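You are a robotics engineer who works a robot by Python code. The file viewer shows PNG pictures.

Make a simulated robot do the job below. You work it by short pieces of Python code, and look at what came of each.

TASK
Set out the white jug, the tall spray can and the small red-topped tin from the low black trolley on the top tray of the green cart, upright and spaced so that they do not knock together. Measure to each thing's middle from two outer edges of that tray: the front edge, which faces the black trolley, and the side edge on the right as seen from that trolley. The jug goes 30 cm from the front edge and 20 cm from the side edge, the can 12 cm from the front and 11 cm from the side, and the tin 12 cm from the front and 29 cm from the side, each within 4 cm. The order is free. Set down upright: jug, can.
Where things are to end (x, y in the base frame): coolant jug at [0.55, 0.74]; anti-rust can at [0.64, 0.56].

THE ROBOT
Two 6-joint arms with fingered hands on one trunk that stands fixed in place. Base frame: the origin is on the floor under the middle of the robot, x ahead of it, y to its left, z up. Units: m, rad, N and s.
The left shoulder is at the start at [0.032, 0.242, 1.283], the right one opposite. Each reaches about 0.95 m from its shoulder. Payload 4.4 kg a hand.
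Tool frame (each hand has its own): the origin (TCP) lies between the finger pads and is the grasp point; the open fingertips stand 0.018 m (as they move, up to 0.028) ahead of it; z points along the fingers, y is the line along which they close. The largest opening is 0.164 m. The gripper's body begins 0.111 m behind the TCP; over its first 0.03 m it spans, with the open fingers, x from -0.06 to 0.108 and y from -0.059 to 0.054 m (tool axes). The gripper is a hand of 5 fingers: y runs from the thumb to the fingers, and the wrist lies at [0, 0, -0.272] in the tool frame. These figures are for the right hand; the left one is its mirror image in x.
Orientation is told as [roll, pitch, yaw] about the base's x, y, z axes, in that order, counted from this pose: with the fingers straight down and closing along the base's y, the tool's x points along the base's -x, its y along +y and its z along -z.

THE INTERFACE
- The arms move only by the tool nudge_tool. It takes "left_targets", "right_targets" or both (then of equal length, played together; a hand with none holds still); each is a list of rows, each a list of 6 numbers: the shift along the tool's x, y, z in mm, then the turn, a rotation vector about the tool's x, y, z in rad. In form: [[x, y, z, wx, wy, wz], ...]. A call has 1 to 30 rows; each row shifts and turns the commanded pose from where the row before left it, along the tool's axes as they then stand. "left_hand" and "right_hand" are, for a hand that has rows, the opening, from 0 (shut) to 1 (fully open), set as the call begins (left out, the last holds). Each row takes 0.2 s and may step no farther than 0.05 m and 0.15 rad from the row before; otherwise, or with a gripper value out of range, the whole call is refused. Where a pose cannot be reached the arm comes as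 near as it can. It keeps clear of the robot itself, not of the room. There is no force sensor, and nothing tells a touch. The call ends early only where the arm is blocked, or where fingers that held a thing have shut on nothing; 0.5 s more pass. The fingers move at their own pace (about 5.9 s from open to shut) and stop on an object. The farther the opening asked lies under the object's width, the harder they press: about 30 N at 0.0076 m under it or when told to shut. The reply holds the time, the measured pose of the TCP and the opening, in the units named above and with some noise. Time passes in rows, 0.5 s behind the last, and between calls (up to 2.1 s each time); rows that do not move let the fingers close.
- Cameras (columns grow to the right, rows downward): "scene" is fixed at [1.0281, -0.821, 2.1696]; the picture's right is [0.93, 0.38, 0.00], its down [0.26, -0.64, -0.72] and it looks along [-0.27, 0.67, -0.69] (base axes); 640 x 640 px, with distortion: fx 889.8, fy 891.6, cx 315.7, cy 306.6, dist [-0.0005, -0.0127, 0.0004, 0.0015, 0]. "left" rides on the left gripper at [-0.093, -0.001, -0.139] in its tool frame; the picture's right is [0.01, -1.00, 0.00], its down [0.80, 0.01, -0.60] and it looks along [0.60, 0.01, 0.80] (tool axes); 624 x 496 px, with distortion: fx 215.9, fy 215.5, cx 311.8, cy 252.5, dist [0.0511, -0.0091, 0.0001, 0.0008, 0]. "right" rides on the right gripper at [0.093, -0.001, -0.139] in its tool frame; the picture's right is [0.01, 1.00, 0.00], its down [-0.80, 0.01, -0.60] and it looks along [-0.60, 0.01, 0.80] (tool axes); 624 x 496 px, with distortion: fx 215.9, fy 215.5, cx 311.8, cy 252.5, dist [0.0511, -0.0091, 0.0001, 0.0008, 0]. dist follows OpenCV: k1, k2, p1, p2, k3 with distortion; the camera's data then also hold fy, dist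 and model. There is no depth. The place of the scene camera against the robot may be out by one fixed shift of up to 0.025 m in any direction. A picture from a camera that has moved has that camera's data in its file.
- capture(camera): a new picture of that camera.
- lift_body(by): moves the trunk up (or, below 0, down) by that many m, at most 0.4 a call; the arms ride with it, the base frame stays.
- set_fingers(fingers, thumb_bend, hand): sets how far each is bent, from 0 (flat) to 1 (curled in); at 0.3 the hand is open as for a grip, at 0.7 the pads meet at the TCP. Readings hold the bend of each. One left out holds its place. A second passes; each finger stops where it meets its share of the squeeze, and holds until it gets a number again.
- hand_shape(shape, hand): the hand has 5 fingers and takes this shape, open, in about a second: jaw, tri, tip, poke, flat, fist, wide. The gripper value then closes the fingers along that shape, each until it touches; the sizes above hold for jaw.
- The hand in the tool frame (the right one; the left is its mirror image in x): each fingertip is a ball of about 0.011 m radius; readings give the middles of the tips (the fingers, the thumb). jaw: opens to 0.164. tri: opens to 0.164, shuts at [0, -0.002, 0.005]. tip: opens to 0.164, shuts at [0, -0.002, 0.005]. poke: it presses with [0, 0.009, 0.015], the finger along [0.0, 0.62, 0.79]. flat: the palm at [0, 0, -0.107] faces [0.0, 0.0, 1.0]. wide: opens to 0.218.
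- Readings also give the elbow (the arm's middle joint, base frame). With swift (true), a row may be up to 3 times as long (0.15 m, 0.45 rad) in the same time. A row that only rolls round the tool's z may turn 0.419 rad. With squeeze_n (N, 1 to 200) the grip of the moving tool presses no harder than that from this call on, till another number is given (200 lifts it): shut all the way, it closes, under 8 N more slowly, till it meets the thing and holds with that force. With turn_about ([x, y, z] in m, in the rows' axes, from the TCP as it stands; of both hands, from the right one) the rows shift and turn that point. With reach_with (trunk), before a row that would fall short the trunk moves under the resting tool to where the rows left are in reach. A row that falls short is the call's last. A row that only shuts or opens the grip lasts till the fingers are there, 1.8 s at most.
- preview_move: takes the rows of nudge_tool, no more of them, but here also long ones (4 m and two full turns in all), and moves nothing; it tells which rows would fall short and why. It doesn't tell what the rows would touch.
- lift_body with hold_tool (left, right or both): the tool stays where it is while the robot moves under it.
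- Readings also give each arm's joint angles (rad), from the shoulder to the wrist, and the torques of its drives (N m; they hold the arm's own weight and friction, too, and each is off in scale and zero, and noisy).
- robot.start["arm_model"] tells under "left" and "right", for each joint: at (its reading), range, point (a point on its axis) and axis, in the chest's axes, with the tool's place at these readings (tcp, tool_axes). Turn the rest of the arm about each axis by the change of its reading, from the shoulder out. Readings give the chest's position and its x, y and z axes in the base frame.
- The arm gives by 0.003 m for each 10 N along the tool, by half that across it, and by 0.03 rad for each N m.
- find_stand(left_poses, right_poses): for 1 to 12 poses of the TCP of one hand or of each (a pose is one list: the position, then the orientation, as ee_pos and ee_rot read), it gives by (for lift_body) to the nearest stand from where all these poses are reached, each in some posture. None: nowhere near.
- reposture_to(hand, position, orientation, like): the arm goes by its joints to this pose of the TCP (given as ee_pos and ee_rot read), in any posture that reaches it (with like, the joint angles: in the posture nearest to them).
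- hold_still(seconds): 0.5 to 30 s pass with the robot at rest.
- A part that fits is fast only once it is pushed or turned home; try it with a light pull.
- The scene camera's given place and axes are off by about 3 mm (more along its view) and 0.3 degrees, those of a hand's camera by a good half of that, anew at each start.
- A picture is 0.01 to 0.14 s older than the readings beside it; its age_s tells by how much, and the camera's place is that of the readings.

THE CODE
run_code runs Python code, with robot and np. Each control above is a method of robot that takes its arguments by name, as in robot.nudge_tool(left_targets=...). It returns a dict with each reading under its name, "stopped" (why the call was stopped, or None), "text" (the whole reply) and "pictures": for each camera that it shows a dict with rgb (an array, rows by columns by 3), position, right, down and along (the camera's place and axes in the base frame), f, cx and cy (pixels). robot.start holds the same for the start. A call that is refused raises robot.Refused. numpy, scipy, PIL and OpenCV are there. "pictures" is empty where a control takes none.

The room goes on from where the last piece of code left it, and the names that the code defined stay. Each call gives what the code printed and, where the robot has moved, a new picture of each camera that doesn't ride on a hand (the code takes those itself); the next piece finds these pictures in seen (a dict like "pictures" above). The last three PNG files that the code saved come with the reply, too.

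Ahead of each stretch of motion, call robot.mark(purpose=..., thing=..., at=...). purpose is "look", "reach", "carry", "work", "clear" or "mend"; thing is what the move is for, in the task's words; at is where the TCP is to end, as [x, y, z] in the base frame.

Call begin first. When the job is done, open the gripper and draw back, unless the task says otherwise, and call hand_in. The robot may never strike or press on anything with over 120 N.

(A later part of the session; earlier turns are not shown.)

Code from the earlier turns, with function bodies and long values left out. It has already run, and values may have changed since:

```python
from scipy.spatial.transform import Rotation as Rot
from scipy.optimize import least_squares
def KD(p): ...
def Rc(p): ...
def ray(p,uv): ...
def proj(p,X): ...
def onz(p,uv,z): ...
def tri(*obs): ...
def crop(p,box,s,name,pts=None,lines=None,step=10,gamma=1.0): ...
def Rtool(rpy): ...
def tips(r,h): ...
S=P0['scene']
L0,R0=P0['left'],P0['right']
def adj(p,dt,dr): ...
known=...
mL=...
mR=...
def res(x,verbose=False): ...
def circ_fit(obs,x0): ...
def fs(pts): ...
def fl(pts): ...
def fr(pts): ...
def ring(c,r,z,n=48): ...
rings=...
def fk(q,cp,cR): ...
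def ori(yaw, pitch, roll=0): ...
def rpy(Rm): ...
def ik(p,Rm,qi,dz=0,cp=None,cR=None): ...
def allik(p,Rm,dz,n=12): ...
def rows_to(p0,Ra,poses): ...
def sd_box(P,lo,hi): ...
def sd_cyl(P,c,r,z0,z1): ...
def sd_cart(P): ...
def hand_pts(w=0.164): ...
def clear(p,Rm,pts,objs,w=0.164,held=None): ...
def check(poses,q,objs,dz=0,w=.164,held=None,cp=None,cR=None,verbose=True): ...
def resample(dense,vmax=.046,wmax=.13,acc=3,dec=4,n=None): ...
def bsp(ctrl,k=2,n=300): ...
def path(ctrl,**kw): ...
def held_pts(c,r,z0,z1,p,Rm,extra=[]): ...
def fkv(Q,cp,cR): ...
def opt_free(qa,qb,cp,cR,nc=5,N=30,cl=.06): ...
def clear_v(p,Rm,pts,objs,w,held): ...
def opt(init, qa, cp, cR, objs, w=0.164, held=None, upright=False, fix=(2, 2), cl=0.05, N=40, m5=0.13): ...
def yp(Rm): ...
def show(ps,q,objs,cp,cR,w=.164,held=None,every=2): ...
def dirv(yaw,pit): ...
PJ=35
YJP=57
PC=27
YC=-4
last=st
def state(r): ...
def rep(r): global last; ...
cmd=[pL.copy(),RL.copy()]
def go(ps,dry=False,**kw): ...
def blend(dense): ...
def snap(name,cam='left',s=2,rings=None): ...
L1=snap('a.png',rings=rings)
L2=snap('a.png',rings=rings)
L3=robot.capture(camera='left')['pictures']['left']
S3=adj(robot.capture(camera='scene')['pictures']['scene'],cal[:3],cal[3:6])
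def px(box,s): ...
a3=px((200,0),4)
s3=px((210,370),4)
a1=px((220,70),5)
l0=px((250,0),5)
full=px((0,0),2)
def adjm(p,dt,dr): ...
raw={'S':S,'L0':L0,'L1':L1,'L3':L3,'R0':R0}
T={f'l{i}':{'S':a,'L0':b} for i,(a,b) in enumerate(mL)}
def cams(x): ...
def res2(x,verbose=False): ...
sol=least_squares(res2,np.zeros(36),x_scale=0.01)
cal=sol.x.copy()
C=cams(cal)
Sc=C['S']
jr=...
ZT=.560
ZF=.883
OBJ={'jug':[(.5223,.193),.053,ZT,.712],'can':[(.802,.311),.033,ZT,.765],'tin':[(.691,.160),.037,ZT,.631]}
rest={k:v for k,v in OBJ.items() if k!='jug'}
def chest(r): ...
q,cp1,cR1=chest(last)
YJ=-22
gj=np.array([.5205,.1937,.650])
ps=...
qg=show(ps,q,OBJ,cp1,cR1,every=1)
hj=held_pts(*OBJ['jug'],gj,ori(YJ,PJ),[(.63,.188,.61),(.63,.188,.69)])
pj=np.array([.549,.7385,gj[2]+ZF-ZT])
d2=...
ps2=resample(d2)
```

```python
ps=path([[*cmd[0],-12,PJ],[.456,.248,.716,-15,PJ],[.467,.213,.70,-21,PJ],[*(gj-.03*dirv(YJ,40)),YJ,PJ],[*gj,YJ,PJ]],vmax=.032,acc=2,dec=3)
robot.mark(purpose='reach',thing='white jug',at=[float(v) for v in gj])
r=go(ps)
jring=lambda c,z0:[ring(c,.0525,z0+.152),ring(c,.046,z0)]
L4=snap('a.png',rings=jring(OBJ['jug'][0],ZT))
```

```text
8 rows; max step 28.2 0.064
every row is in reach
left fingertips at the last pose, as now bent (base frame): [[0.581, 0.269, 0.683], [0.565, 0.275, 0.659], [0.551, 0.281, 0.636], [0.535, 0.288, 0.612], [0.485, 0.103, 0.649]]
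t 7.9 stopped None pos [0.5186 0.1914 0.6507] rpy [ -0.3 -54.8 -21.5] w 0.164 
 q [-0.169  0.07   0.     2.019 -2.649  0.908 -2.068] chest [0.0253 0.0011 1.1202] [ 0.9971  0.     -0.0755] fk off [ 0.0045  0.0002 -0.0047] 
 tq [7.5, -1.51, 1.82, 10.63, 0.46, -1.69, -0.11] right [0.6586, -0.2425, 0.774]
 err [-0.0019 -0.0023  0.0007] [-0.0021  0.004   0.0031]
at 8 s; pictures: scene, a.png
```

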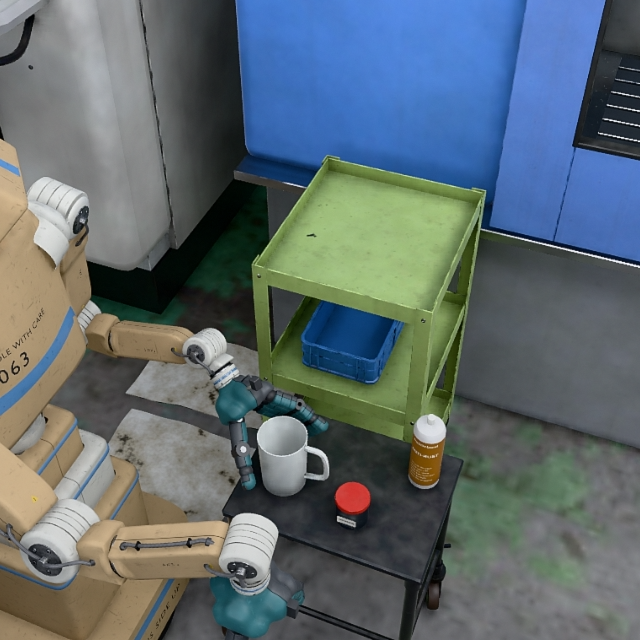

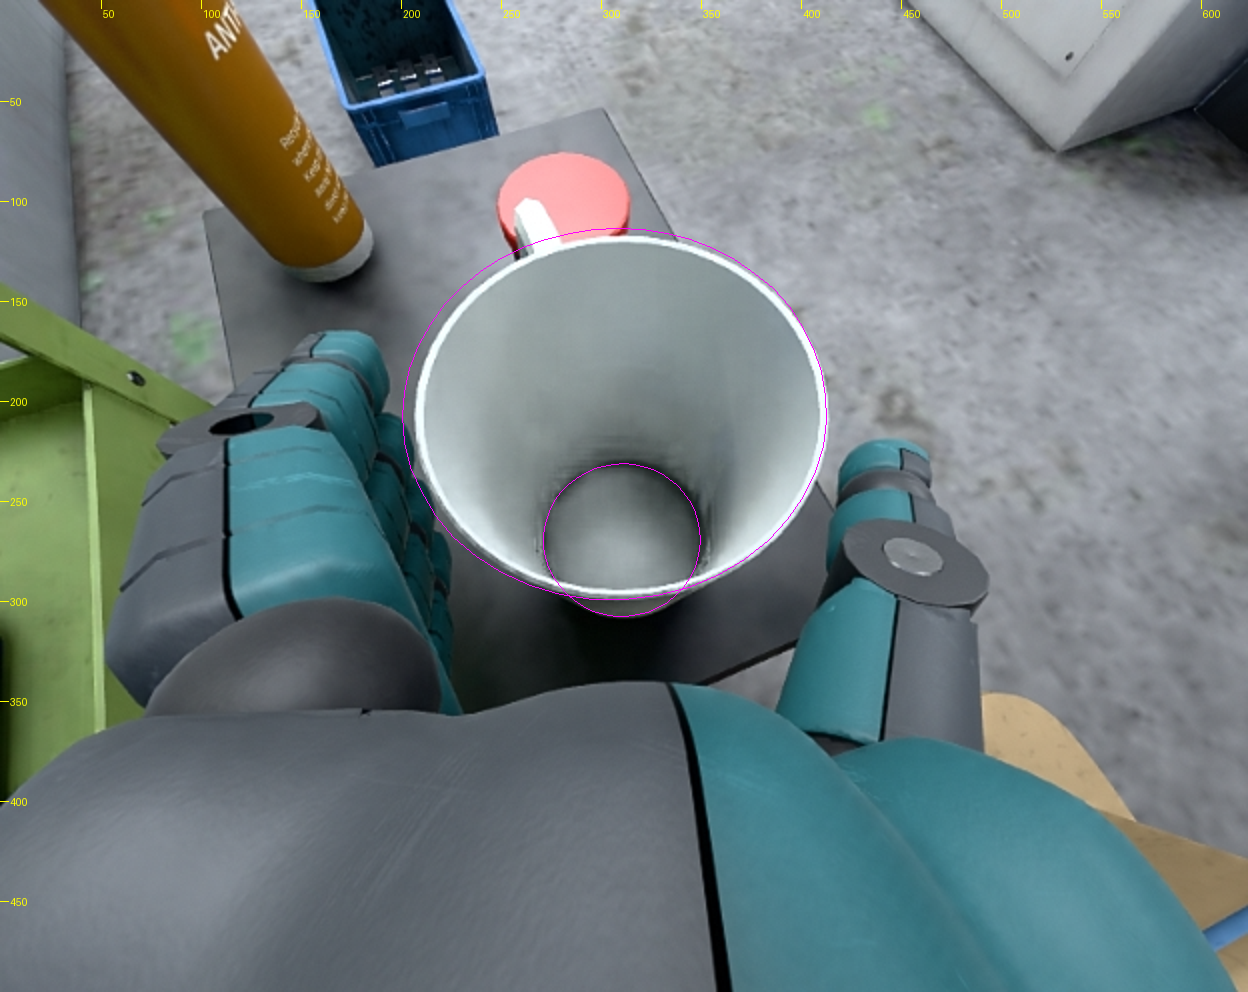

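```python
Z=[[0.]*6]
r=robot.nudge_tool(left_targets=Z*2,left_hand=0.0,squeeze_n=30);rep(r);print(r['left_fingertips'],r['left_bend'])
L5=snap('a.png',rings=jring(OBJ['jug'][0],ZT))
def scene(): return adj(robot.capture(camera='scene')['pictures']['scene'],cal[:3],cal[3:6])
S5=scene();crop(S5,(190,340,390,540),5,'b.png',lines=[proj(S5,x) for x in jring(OBJ['jug'][0],ZT)])
```

```text
t 12.3 stopped None pos [0.5184 0.1911 0.6504] rpy [ -0.2 -54.8 -21.4] w 0.0904 
 q [-0.169  0.068  0.     2.019 -2.651  0.906 -2.07 ] chest [0.0252 0.001  1.1202] [ 0.9972  0.     -0.0754] fk off [ 0.0039  0.0001 -0.0054] 
 tq [8.06, -1.42, 1.84, 10.38, 0.55, -1.81, -0.12] right [0.6586, -0.2426, 0.7739]
[[-0.0432, 0.0516, 0.0078], [-0.0137, 0.0534, 0.0068], [0.0133, 0.053, 0.007], [0.0427, 0.0517, 0.0065], [0.001, -0.064, 0.0029]] [0.5, 0.46]
at 12 s; pictures: scene, a.png, b.png
```

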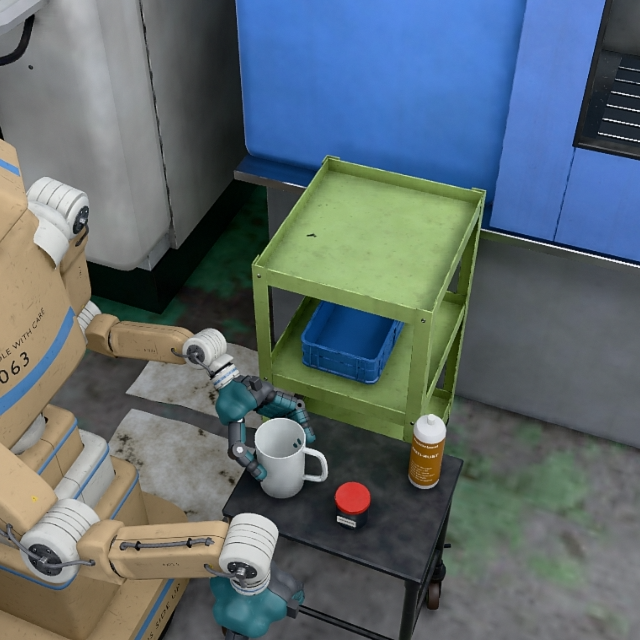

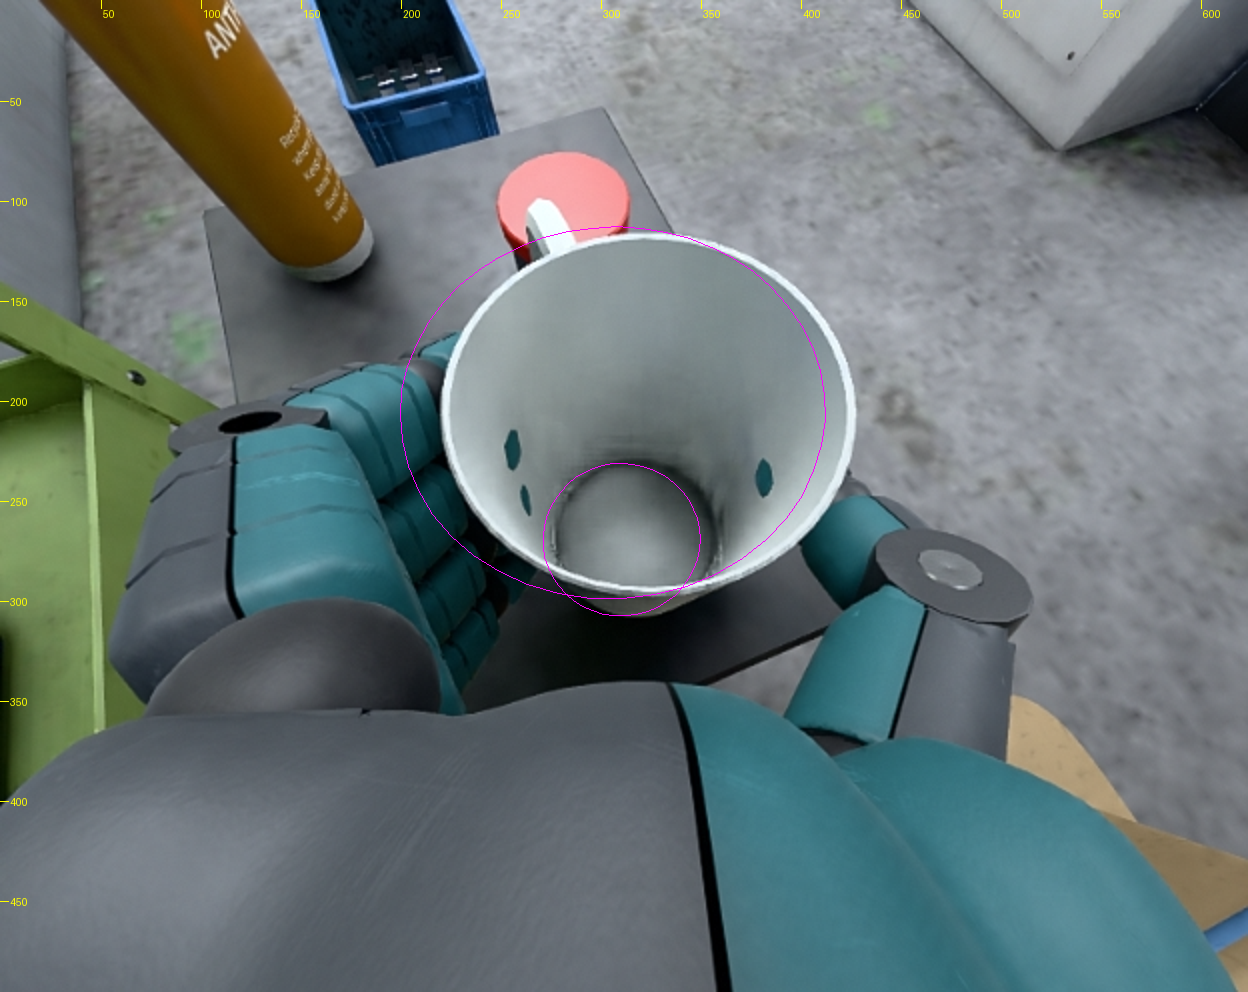

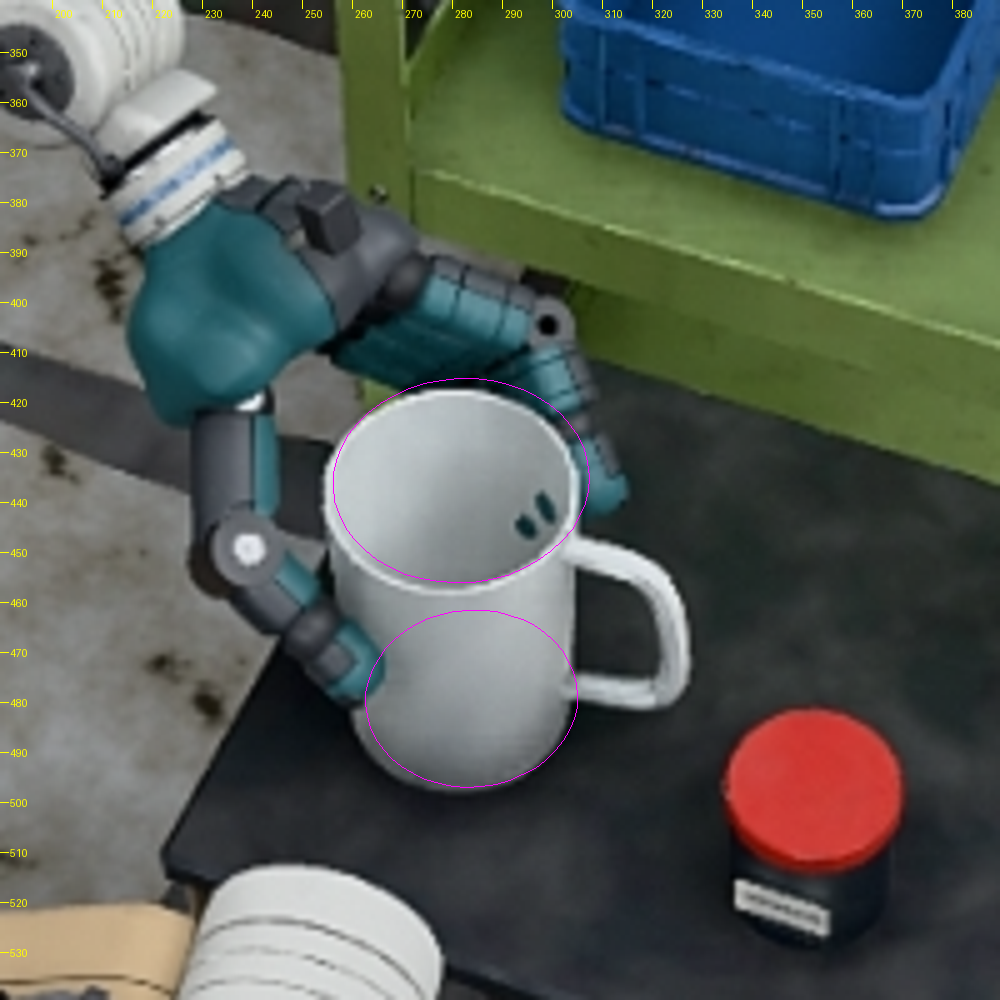

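```python
q,cp1,cR1=chest(last)
zgrasp=last['left_ee_pos'][2]
YJP=62
pj=np.array([.547,.738,gj[2]+ZF-ZT])
d2=opt([[*gj,YJ,PJ],[*(gj+[0,0,.07]),YJ,PJ],[.54,.22,.86,YJ,PJ],[.59,.27,1.02,-12,PJ],[.6,.42,1.09,15,PJ],[.58,.62,1.08,45,PJ],[*(pj+[0,0,.07]),YJP,PJ],[*(pj+[0,0,.025]),YJP,PJ]],q,cp1,cR1,rest,.14,hj,True)
ps2=resample(d2,vmax=.044,acc=4)
q2=show(ps2,q,rest,cp1,cR1,.14,hj)
O2=dict(rest,jug=[(.55,.74),.053,ZF,ZF+.153])
gc=np.array([.802,.311,.648])
d3=opt([[*pj,YJP,PJ],[*(pj-.06*dirv(YJP,40)),YJP,PJ],[.52,.60,1.06,52,PJ],[.57,.43,1.09,20,PJ],[.58,.26,1.02,-12,PJ],[.61,.26,.85,-12,PC],[*(gc-.11*dirv(YC,40)),YC,PC],[*gc,YC,PC]],q2,cp1,cR1,O2,.14)
show(resample(d3),q2,O2,cp1,cR1,.14)
go(ps2[1::2]+[(pj,ori(YJP,PJ))]+resample(d3)[1::2],dry=True)
```

```text
len 0.867 cost 10.6
0 [0.521 0.194 0.656] (-22, 35) [-0.16  0.09  2.03 -2.64  0.92 -2.05] held-trolley 0.006
2 [0.525 0.2   0.695] (-22, 35) [-0.13  0.14  2.12 -2.66  1.01 -1.94] held-tin 0.038
4 [0.533 0.225 0.765] (-19, 35) [-0.04  0.31  2.26 -2.67  1.16 -1.68] arm-cart 0.085
6 [0.549 0.251 0.843] (-14, 35) [ 0.1   0.53  2.35 -2.65  1.31 -1.36] arm-cart 0.075
8 [0.572 0.27  0.922] (-8, 35) [ 0.32  0.7   2.38 -2.6   1.5  -1.11] arm-cart 0.062
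10 [0.59  0.299 0.998] (0, 35) [ 0.54  0.82  2.34 -2.54  1.7  -0.93] arm-cart 0.050
12 [0.596 0.361 1.052] (12, 35) [ 0.67  0.98  2.27 -2.49  1.81 -0.77] held-cart 0.050
14 [0.594 0.442 1.071] (25, 35) [ 0.66  1.14  2.18 -2.48  1.8  -0.65] held-cart 0.061
16 [0.589 0.526 1.069] (36, 35) [ 0.59  1.27  2.06 -2.49  1.74 -0.55] held-cart 0.064
18 [0.58  0.609 1.058] (46, 35) [ 0.51  1.37  1.93 -2.51  1.66 -0.48] held-cart 0.085
20 [0.563 0.69  1.045] (56, 35) [ 0.44  1.42  1.78 -2.55  1.6  -0.44] held-cart 0.072
22 [0.549 0.734 1.016] (62, 35) [ 0.37  1.41  1.69 -2.59  1.54 -0.39] held-cart 0.043
24 [0.547 0.738 0.998] (62, 35) [ 0.34  1.4   1.69 -2.61  1.52 -0.37] held-cart 0.025
{'hand-cart': (0.052, 10), 'hand-trolley': (0.036, 0), 'arm-cart': (0.05, 10), 'held-cart': (0.025, 24), 'held-trolley': (0.006, 0), 'held-tin': (0.029, 1)} max dq 0.16
len 1.010 cost 41.0
0 [0.545 0.733 0.979] (62, 35) [ 0.31  1.37  1.72 -2.64  1.52 -0.34] hand-jug 0.016
2 [0.526 0.695 1.012] (63, 35) [ 0.31  1.47  1.85 -2.55  1.63 -0.25] hand-jug 0.019
4 [0.503 0.616 1.044] (60, 37) [ 0.38  1.52  2.07 -2.43  1.82 -0.18] hand-jug 0.054
6 [0.525 0.538 1.045] (45, 39) [ 0.47  1.45  2.17 -2.35  1.81 -0.28] hand-jug 0.074
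8 [0.551 0.471 1.047] (31, 39) [ 0.53  1.36  2.23 -2.32  1.75 -0.42] hand-cart 0.099
10 [0.574 0.407 1.053] (17, 37) [ 0.57  1.26  2.27 -2.32  1.67 -0.58] hand-cart 0.075
12 [0.594 0.346 1.044] (3, 33) [ 0.56  1.12  2.3  -2.37  1.56 -0.79] hand-cart 0.069
14 [0.598 0.292 0.98 ] (-9, 32) [ 0.42  0.9   2.32 -2.46  1.43 -1.04] hand-cart 0.053
16 [0.583 0.261 0.897] (-14, 33) [ 0.24  0.69  2.31 -2.54  1.31 -1.22] arm-cart 0.053
18 [0.571 0.252 0.809] (-13, 33) [ 0.07  0.48  2.23 -2.62  1.15 -1.4 ] arm-cart 0.058
20 [0.614 0.273 0.737] (-9, 32) [ 0.07  0.35  1.98 -2.72  0.94 -1.51] arm-cart 0.054
22 [0.692 0.298 0.702] (-6, 29) [ 0.23  0.32  1.66 -2.76  0.74 -1.57] hand-can 0.042
24 [0.765 0.311 0.674] (-5, 27) [ 0.41  0.31  1.3  -2.75  0.54 -1.65] hand-cart 0.030
26 [0.798 0.312 0.651] (-4, 27) [ 0.51  0.29  1.07 -2.71  0.42 -1.72] hand-trolley 0.030
27 [0.802 0.311 0.648] (-4, 27) [ 0.53  0.28  1.04 -2.71  0.4  -1.73] hand-trolley 0.027
{'hand-cart': (0.029, 25), 'hand-trolley': (0.027, 27), 'hand-can': (0.031, 23), 'hand-tin': (0.046, 23), 'hand-jug': (0.016, 0), 'arm-cart': (0.044, 23), 'arm-jug': (0.064, 0)} max dq 0.19
27 rows; max step 89.8 0.254
every row is in reach
left fingertips at the last pose, as now bent (base frame): [[0.83, 0.361, 0.684], [0.817, 0.363, 0.658], [0.804, 0.364, 0.633], [0.791, 0.364, 0.608], [0.799, 0.247, 0.648]]
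at 12 s; pictures: scene
```

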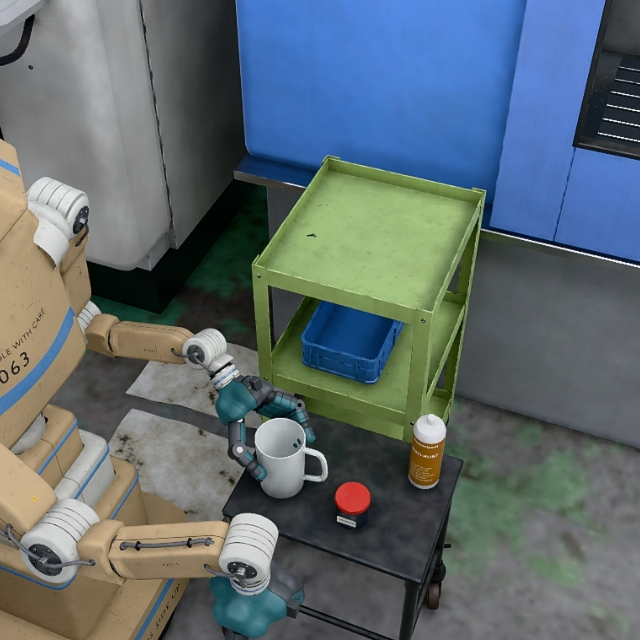

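```python
rg=last
robot.mark(purpose='carry',thing='white jug',at=[float(v) for v in pj])
r=go(ps2)
def moved(P,ra,rb):
    pa,Ra=state(ra)[:2];pb,Rb=state(rb)[:2]
    return (np.array(P)-pa)@Ra@Rb.T+pb
jr0=jring((.5200,.1858),ZT)
jr1=[moved(x,rg,r) for x in jr0]
print(r['left_fingertips'],[x[:-1].mean(0) for x in jr1])
L6=snap('a.png',rings=jr1)
S6=scene();crop(S6,(280,90,500,290),5,'b.png',lines=[proj(S6,x) for x in jr1])
```

```text
25 rows; max step 42.0 0.111
every row is in reach
left fingertips at the last pose, as now bent (base frame): [[0.513, 0.789, 1.031], [0.505, 0.775, 1.007], [0.497, 0.761, 0.984], [0.49, 0.746, 0.96], [0.603, 0.71, 0.998]]
t 17.6 stopped None pos [0.5469 0.7383 1.0002] rpy [  0.1 -55.4  61.7] w 0.0904 
 q [ 0.321  1.426  0.     1.724 -2.601  1.524 -0.34 ] chest [0.0263 0.0027 1.1203] [ 0.9971 -0.0002 -0.0765] fk off [ 0.007   0.0032 -0.006 ] 
 tq [14.14, 17.98, 1.89, 0.41, -2.27, -0.49, -0.19] right [0.6598, -0.2418, 0.7735]
 err [-0.0001  0.0003  0.0022] [ 0.0068 -0.0023 -0.0045]
[[-0.0432, 0.0516, 0.0078], [-0.0137, 0.0534, 0.0068], [0.0133, 0.053, 0.007], [0.0427, 0.0517, 0.0065], [0.001, -0.064, 0.0029]] [array([0.5522, 0.7386, 1.0618]), array([0.5525, 0.7403, 0.9098])]
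at 18 s; pictures: scene, a.png, b.png
```

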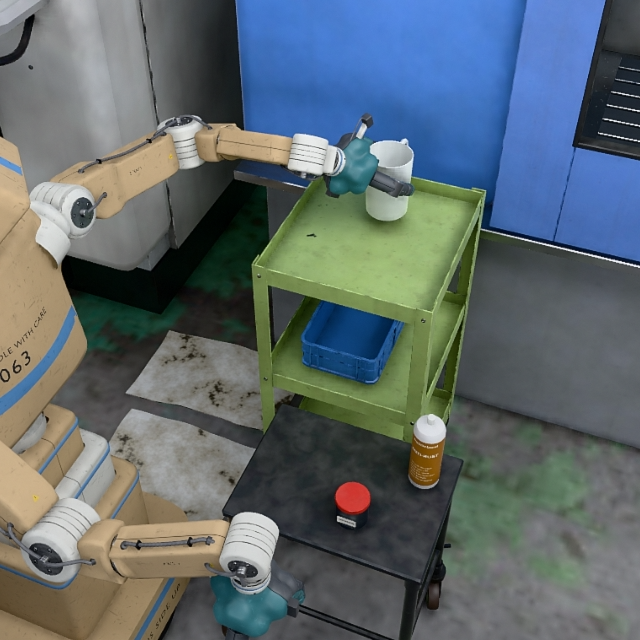

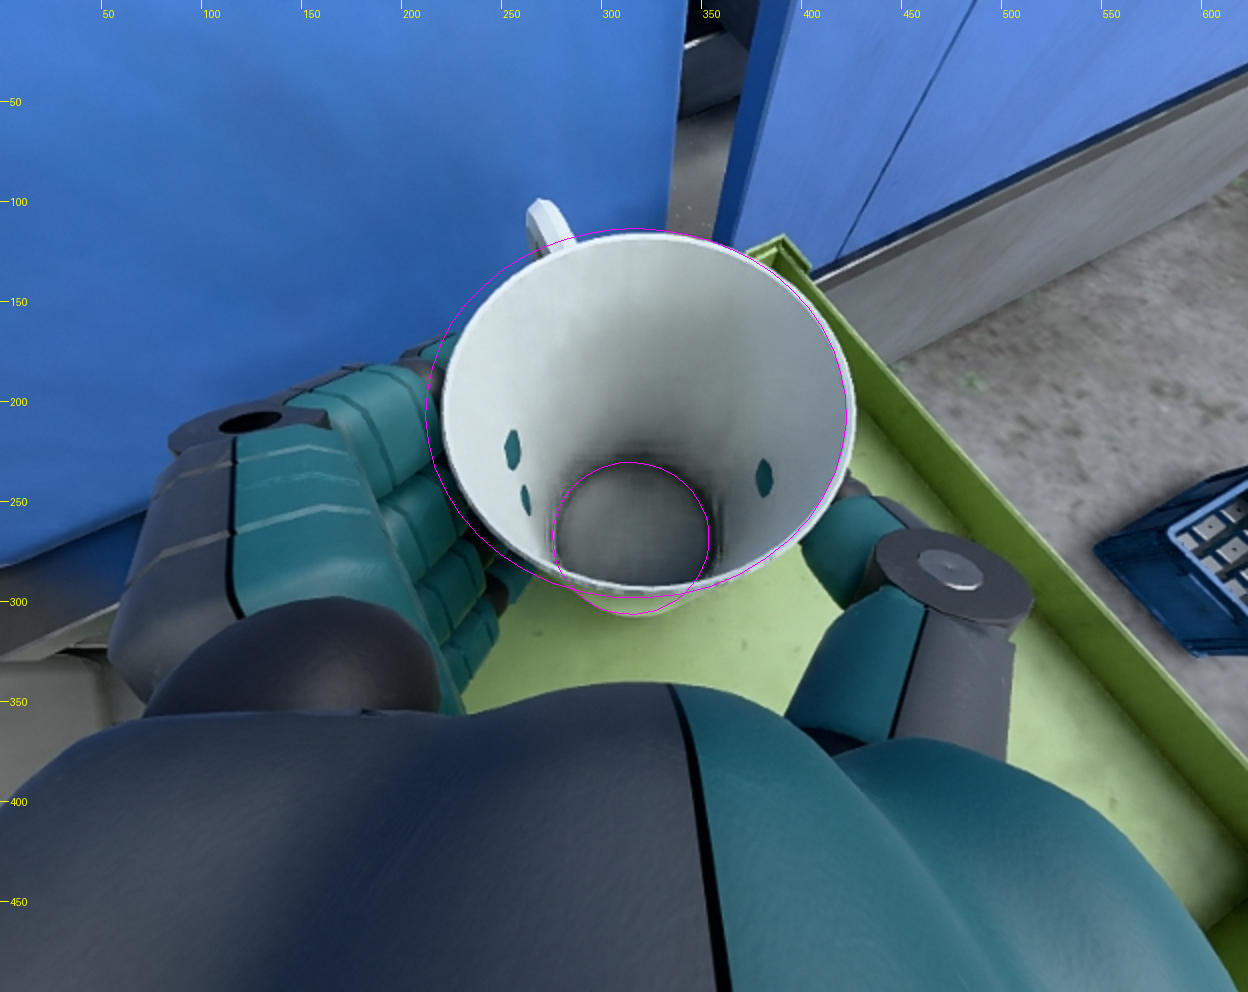

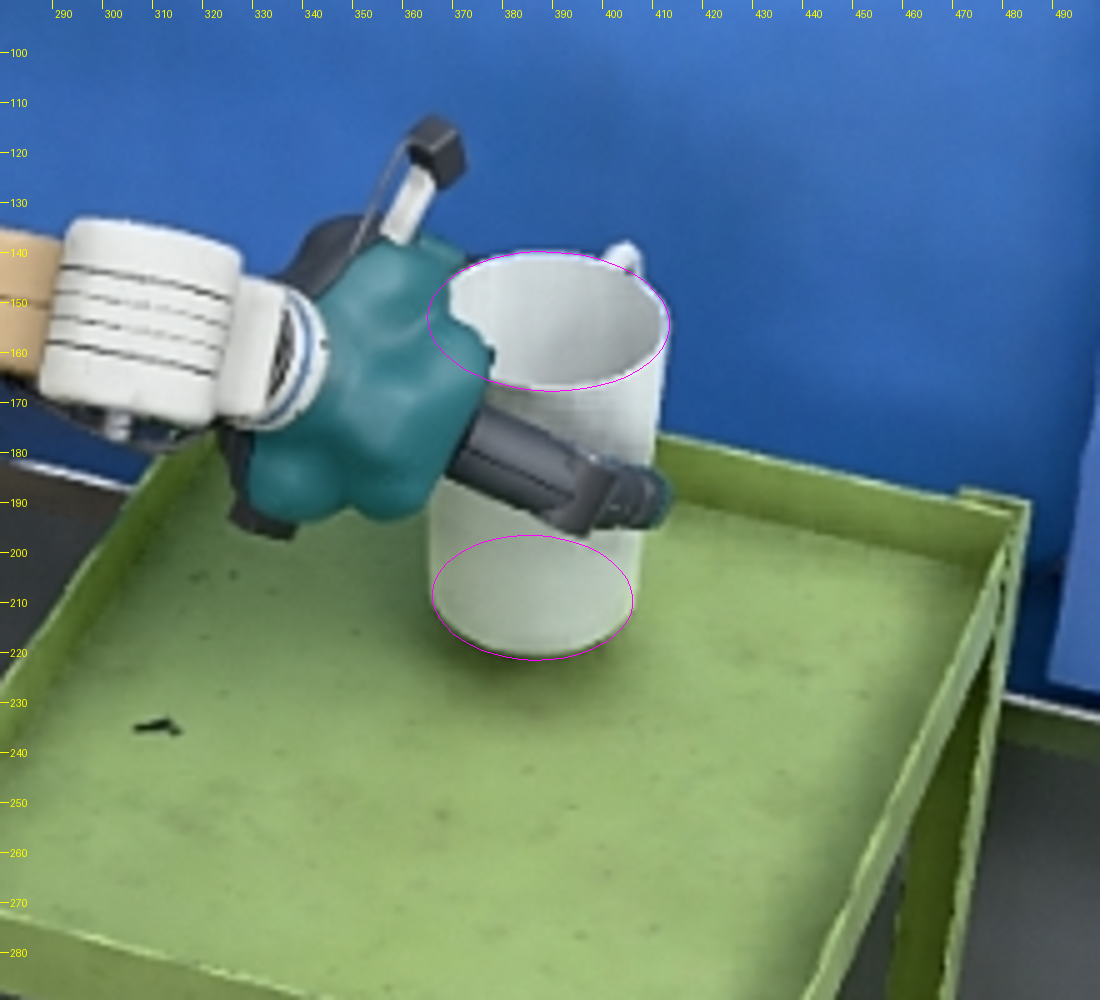

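```python
def line(p1,R1=None,fr=(.2,.5,.75,.91,1)):
    p0,Ra=cmd;R1=Ra if R1 is None else R1;dr=Rot.from_matrix(Ra.T@R1).as_rotvec()
    return [(p0+f*(np.array(p1)-p0),Ra@Rot.from_rotvec(f*dr).as_matrix()) for f in fr]
r=go(line(cmd[0]+[-.001,0,-.028],ori(YJP,PJ+.5)))
jr1=[moved(x,rg,r) for x in jr0]
print(r['left_fingertips'],[x[:-1].mean(0) for x in jr1])
L7=snap('a.png',rings=jr1)
S7=scene();crop(S7,(280,90,500,290),5,'b.png',lines=[proj(S7,x) for x in jr1])
```

```text
5 rows; max step 8.4 0.003
every row is in reach
left fingertips at the last pose, as now bent (base frame): [[0.512, 0.789, 1.003], [0.504, 0.775, 0.979], [0.496, 0.76, 0.956], [0.489, 0.745, 0.933], [0.602, 0.71, 0.97]]
t 18.9 stopped None pos [0.5466 0.737  0.9716] rpy [  0.3 -54.3  61.5] w 0.0904 
 q [ 0.29   1.384  0.     1.723 -2.632  1.506 -0.333] chest [0.0264 0.0027 1.1203] [ 0.9971 -0.0002 -0.0765] fk off [ 0.0074  0.0027 -0.006 ] 
 tq [14.06, 17.81, 1.84, 0.38, -2.21, -0.44, -0.16] right [0.6599, -0.2417, 0.7735]
 err [ 0.0006 -0.001   0.0016] [-0.0014  0.0041 -0.004 ]
[[-0.0432, 0.0516, 0.0078], [-0.0137, 0.0534, 0.0068], [0.0133, 0.053, 0.007], [0.0427, 0.0517, 0.0065], [0.001, -0.064, 0.0029]] [array([0.5526, 0.7383, 1.0331]), array([0.5513, 0.7376, 0.8812])]
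at 19 s; pictures: scene, a.png, b.png
```

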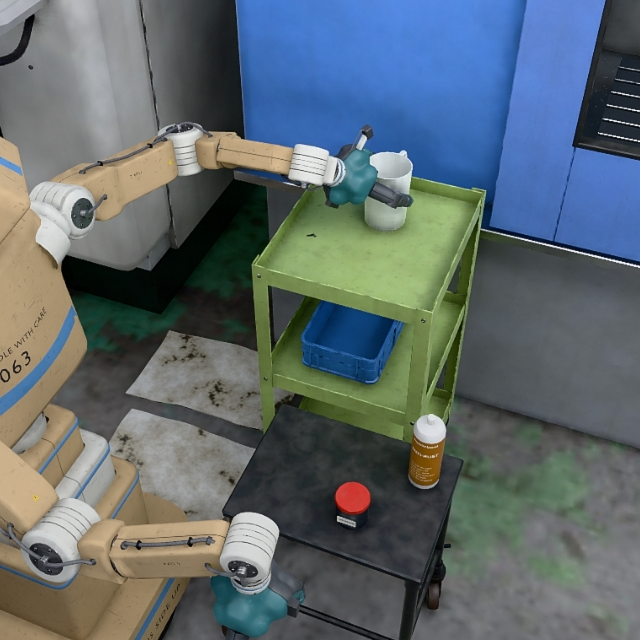

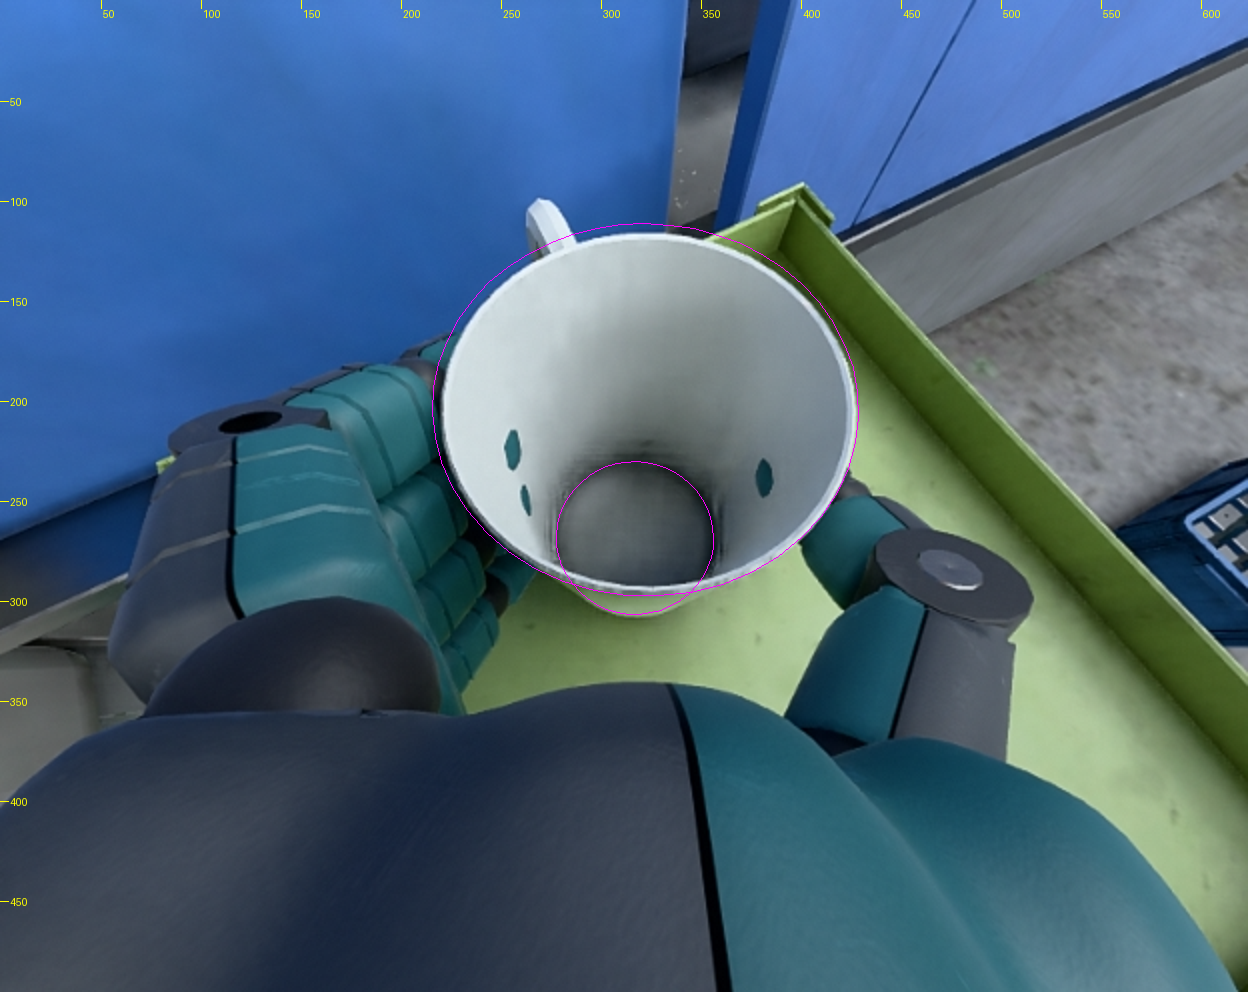

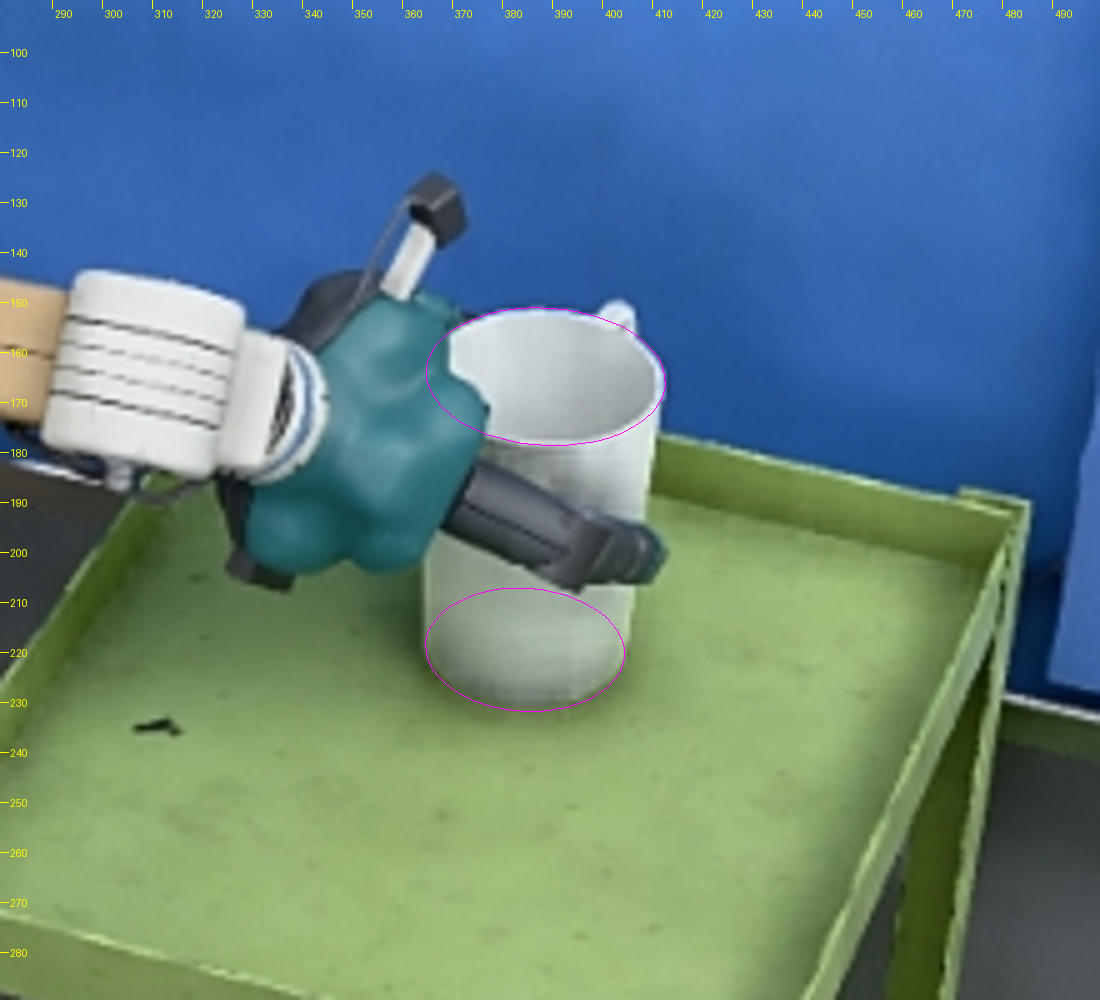

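```python
r=go(line(cmd[0]+[0,0,-.003],fr=(.6,1)))
print(r['left_fingertips'])
L8=robot.capture(camera='left')['pictures']['left']
crop(L8,(180,70,450,350),3,'a.png');crop(L7,(180,70,450,350),3,'b.png')
```

```text
2 rows; max step 1.8 0.0
every row is in reach
left fingertips at the last pose, as now bent (base frame): [[0.512, 0.789, 1.0], [0.504, 0.775, 0.976], [0.496, 0.76, 0.953], [0.489, 0.745, 0.929], [0.602, 0.71, 0.967]]
t 19.5 stopped None pos [0.5465 0.7356 0.9702] rpy [  0.1 -54.5  61.7] w 0.0903 
 q [ 0.284  1.386  0.     1.724 -2.634  1.499 -0.328] chest [0.0246 0.0026 1.1195] [ 0.9971 -0.0002 -0.076 ] fk off [ 0.0091  0.0006 -0.0065] 
 tq [11.63, 15.69, 1.67, -0.91, -1.2, -0.15, -0.24] right [0.6596, -0.2422, 0.7735]
 err [ 0.0005 -0.0024  0.0032] [ 0.0004  0.0011 -0.0035]
[[-0.0432, 0.0516, 0.0078], [-0.0137, 0.0534, 0.0068], [0.0133, 0.053, 0.007], [0.0427, 0.0517, 0.0065], [0.001, -0.064, 0.0029]]
at 20 s; pictures: scene, a.png, b.png
```

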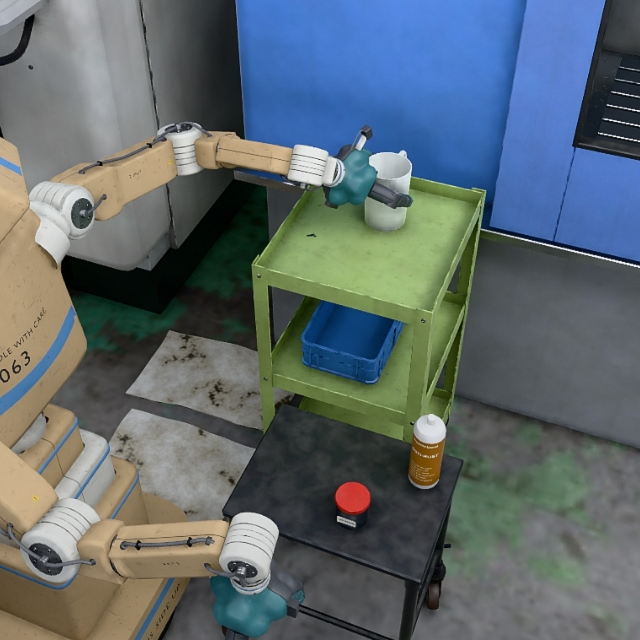

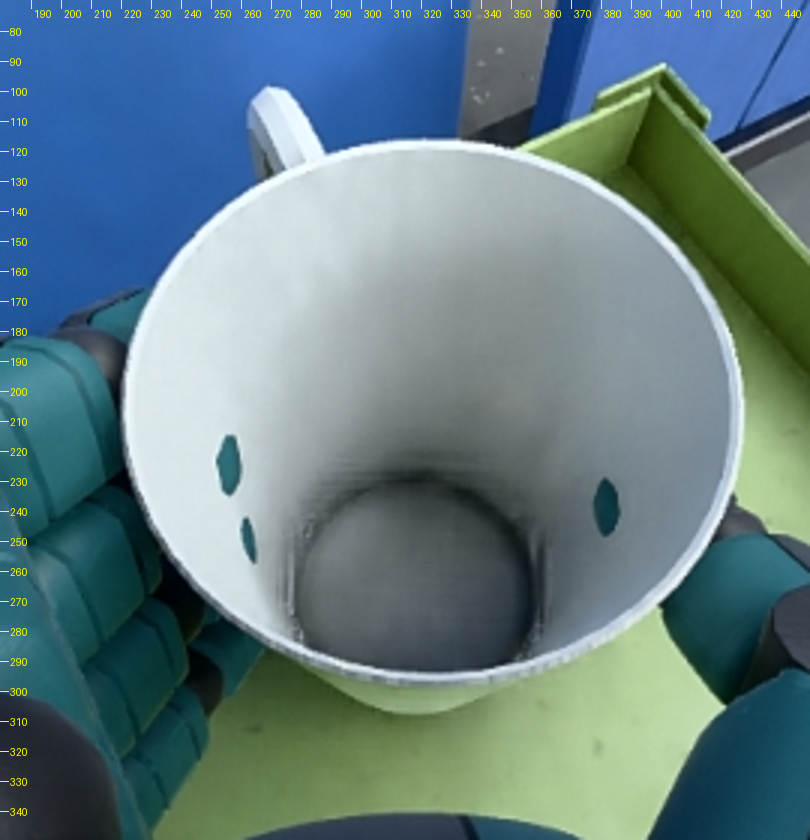

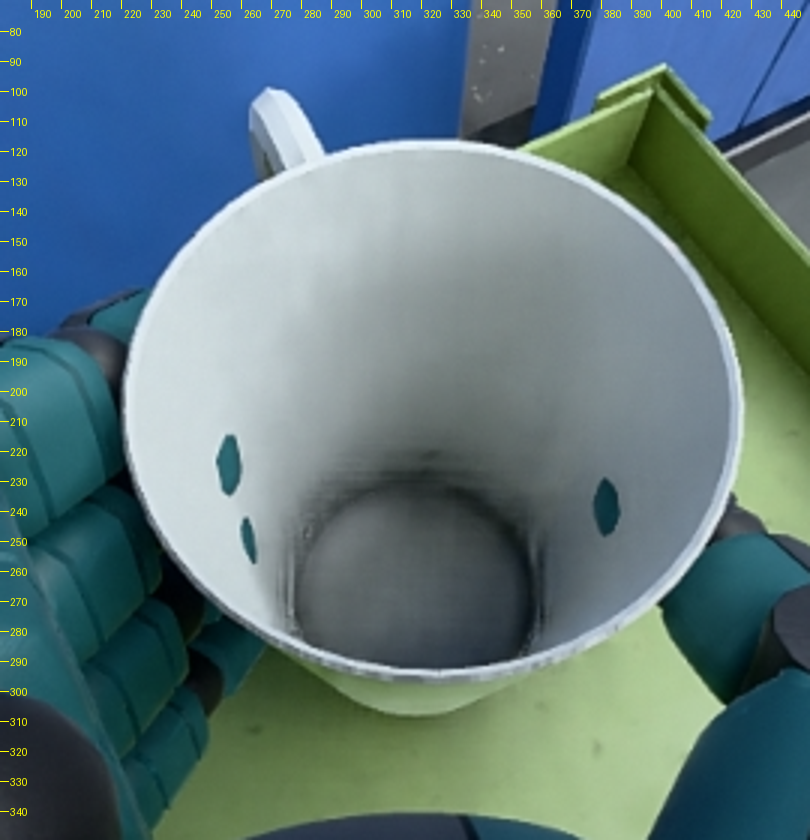

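```python
ZF=.880
def hand_pts(w=0.164):
    h=w/2
    P=[(x,y,z) for x in (-.064,0,.064) for y in (-.06,0,.06) for z in (-.173,-.107)]
    P+=[(x,y,z) for x in (-.056,-.02,.02,.056) for y,z in ((h+.023,.016),(h,.018),(h,.0),(.105,-.045),(.085,-.08))]
    P+=[(x,y,z) for x in (-.014,.014) for y,z in ((-h-.029,.014),(-h,.016),(-h,.0),(-.115,-.05),(-.09,-.085))]
    P+=[(-.115,y,z) for y in (-.02,.02) for z in (-.16,-.12)]
    return np.array(P)
q,cp1,cR1=chest(last)
O2=dict(rest,jug=[(.551,.7375),.053,ZF,ZF+.153])
PC=27;YC=-5
gc=np.array([.800,.3125,.664])
prec=np.array([.700,.298,.715])
p0=cmd[0].copy()
d3=opt([[*p0,YJP,PJ+.5],[*(p0-.06*dirv(YJP,38)),YJP,PJ],[.52,.60,1.06,52,PJ],[.57,.43,1.09,20,PJ],[.58,.26,1.02,-12,PJ],[.62,.26,.85,-12,PC],[*prec,-7,PC]],q,cp1,cR1,O2,.14,fix=(2,1))
ps3=resample(d3)
q3=show(ps3,q,O2,cp1,cR1,.14)
ps4=path([[*prec,-7,PC],[.76,.31,.68,YC,PC],[*gc,YC,PC]],vmax=.032,acc=2,dec=3)
show(ps4,q3,O2,cp1,cR1,.12,every=1)
go(ps3+ps4[1::2],dry=True)
```

```text
len 0.808 cost 12.0
0 [0.543 0.732 0.973] (62, 35) [ 0.28  1.4   1.74 -2.62  1.51 -0.32] hand-jug 0.013
2 [0.526 0.692 1.005] (62, 34) [ 0.26  1.49  1.9  -2.57  1.61 -0.2 ] hand-jug 0.020
4 [0.513 0.607 1.035] (56, 29) [ 0.29  1.5   2.17 -2.59  1.77 -0.14] hand-jug 0.056
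6 [0.534 0.521 1.046] (42, 29) [ 0.39  1.39  2.31 -2.59  1.79 -0.27] hand-jug 0.094
8 [0.557 0.443 1.05 ] (27, 29) [ 0.47  1.25  2.38 -2.58  1.74 -0.44] hand-cart 0.088
10 [0.578 0.366 1.042] (13, 27) [ 0.5   1.05  2.42 -2.61  1.67 -0.66] hand-cart 0.064
12 [0.601 0.296 0.992] (-1, 26) [ 0.42  0.76  2.39 -2.7   1.52 -0.97] arm-cart 0.052
14 [0.626 0.262 0.911] (-10, 27) [ 0.29  0.54  2.25 -2.73  1.28 -1.28] arm-cart 0.052
16 [0.653 0.256 0.825] (-13, 26) [ 0.21  0.41  2.04 -2.7   1.01 -1.53] arm-cart 0.050
18 [0.681 0.278 0.751] (-11, 26) [ 0.2   0.34  1.82 -2.73  0.81 -1.62] hand-cart 0.047
20 [0.698 0.295 0.719] (-7, 27) [ 0.22  0.33  1.7  -2.77  0.73 -1.6 ] hand-cart 0.032
21 [0.7   0.298 0.715] (-7, 27) [ 0.22  0.32  1.68 -2.78  0.72 -1.6 ] hand-cart 0.030
{'hand-cart': (0.03, 21), 'hand-can': (0.04, 19), 'hand-tin': (0.065, 21), 'hand-jug': (0.013, 0), 'arm-cart': (0.045, 21), 'arm-jug': (0.061, 0)} max dq 0.16
0 [0.706 0.299 0.712] (-7, 27) [ 0.24  0.32  1.65 -2.78  0.71 -1.6 ] hand-cart 0.029
1 [0.721 0.302 0.703] (-6, 27) [ 0.27  0.32  1.58 -2.78  0.67 -1.61] hand-can 0.024
2 [0.744 0.306 0.69 ] (-6, 27) [ 0.33  0.31  1.46 -2.77  0.62 -1.63] hand-can 0.019
3 [0.768 0.309 0.678] (-5, 27) [ 0.4   0.31  1.33 -2.76  0.55 -1.66] hand-cart 0.020
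4 [0.786 0.311 0.67 ] (-5, 27) [ 0.45  0.3   1.22 -2.73  0.51 -1.69] hand-cart 0.018
5 [0.796 0.312 0.665] (-5, 27) [ 0.49  0.3   1.16 -2.71  0.48 -1.72] hand-cart 0.017
6 [0.8   0.312 0.664] (-5, 27) [ 0.5   0.3   1.13 -2.7   0.47 -1.73] hand-cart 0.017
{'hand-cart': (0.017, 6), 'hand-trolley': (0.046, 6), 'hand-can': (0.019, 2), 'hand-tin': (0.051, 5), 'arm-cart': (0.044, 0)} max dq 0.13
25 rows; max step 54.3 0.13
every row is in reach
left fingertips at the last pose, as now bent (base frame): [[0.825, 0.362, 0.702], [0.812, 0.364, 0.676], [0.799, 0.365, 0.651], [0.786, 0.366, 0.625], [0.792, 0.249, 0.665]]
at 20 s; pictures: scene
```

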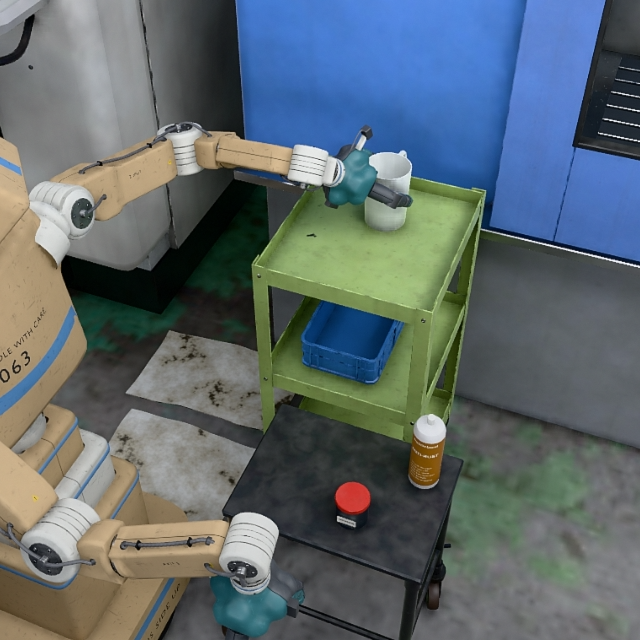

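```python
k=next(i for i,(p,M) in enumerate(d3) if np.linalg.norm(p-p0)>.125)
psa=resample(d3[:k+1],vmax=.04,acc=2,dec=1);psb=resample(d3[k:],acc=1)
robot.mark(purpose='clear',thing='white jug',at=[float(v) for v in psa[-1][0]])
r=robot.nudge_tool(left_targets=Z,left_hand=0.86);rep(r);print(r['left_fingertips'])
assert r['left_grip_width']>.128
r=go(psa)
assert r and not r['stopped']
S9=scene();crop(S9,(280,90,500,290),4,'b.png',lines=[proj(S9,x) for x in jring((.55,.74),ZF)])
robot.mark(purpose='reach',thing='tall spray can',at=[float(v) for v in gc])
r=go(psb,left_hand=0.73)
cring=lambda c,z0:[ring(c,.033,z0),ring(c,.033,z0+.16),ring(c,.008,z0+.205)]
tring=lambda c,z0:[ring(c,.0363,z0+.071),ring(c,.034,z0)]
L9=snap('a.png',rings=cring(OBJ['can'][0],ZT)+tring(OBJ['tin'][0],ZT))
```

```text
t 21.9 stopped None pos [0.5451 0.7372 0.969 ] rpy [  0.5 -54.3  61.5] w 0.1422 
 q [ 0.279  1.388  0.     1.724 -2.628  1.499 -0.326] chest [0.0254 0.0029 1.1208] [ 0.9971 -0.0002 -0.0764] fk off [ 0.0086  0.0017 -0.006 ] 
 tq [12.91, 17.98, 1.94, 0.48, -1.85, -0.53, -0.11] right [0.6599, -0.2418, 0.7735]
[[-0.0435, 0.0807, 0.0065], [-0.0132, 0.0808, 0.0076], [0.0143, 0.0818, 0.0068], [0.0434, 0.0817, 0.0071], [0.0001, -0.0853, 0.0028]]
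5 rows; max step 39.7 0.049
every row is in reach
left fingertips at the last pose, as now bent (base frame): [[0.456, 0.698, 1.064], [0.448, 0.686, 1.039], [0.441, 0.674, 1.015], [0.433, 0.662, 0.99], [0.585, 0.591, 1.028]]
t 23.3 stopped None pos [0.5122 0.632  1.0302] rpy [  0.9 -60.2  58.4] w 0.1422 
 q [ 0.288  1.482  0.     2.11  -2.615  1.765 -0.147] chest [0.0253 0.0026 1.1208] [ 0.9971 -0.0001 -0.0763] fk off [ 0.0077  0.0032 -0.0061] 
 tq [12.67, 14.42, 1.7, -1.69, -2.07, -0.02, -0.21] right [0.6601, -0.2413, 0.7736]
 err [-0.0004 -0.0015  0.0015] [ 0.0047 -0.0016  0.0044]
19 rows; max step 43.5 0.123
every row is in reach
left fingertips at the last pose, as now bent (base frame): [[0.734, 0.375, 0.752], [0.72, 0.377, 0.726], [0.708, 0.378, 0.701], [0.695, 0.38, 0.675], [0.691, 0.213, 0.715]]
t 28.3 stopped None pos [0.6995 0.2966 0.7165] rpy [  0.  -63.3  -6.9] w 0.1204 
 q [ 0.223  0.321  0.     1.676 -2.782  0.703 -1.604] chest [0.0261 0.001  1.1194] [ 0.997   0.     -0.0768] fk off [ 0.0063  0.0006 -0.0052] 
 tq [15.06, 4.71, 1.75, 9.97, -0.14, -2.06, -0.14] right [0.6601, -0.2421, 0.7733]
 err [-0.0005 -0.0014  0.0015] [-0.0007 -0.0054  0.0012]
at 28 s; pictures: scene, b.png, a.png
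```

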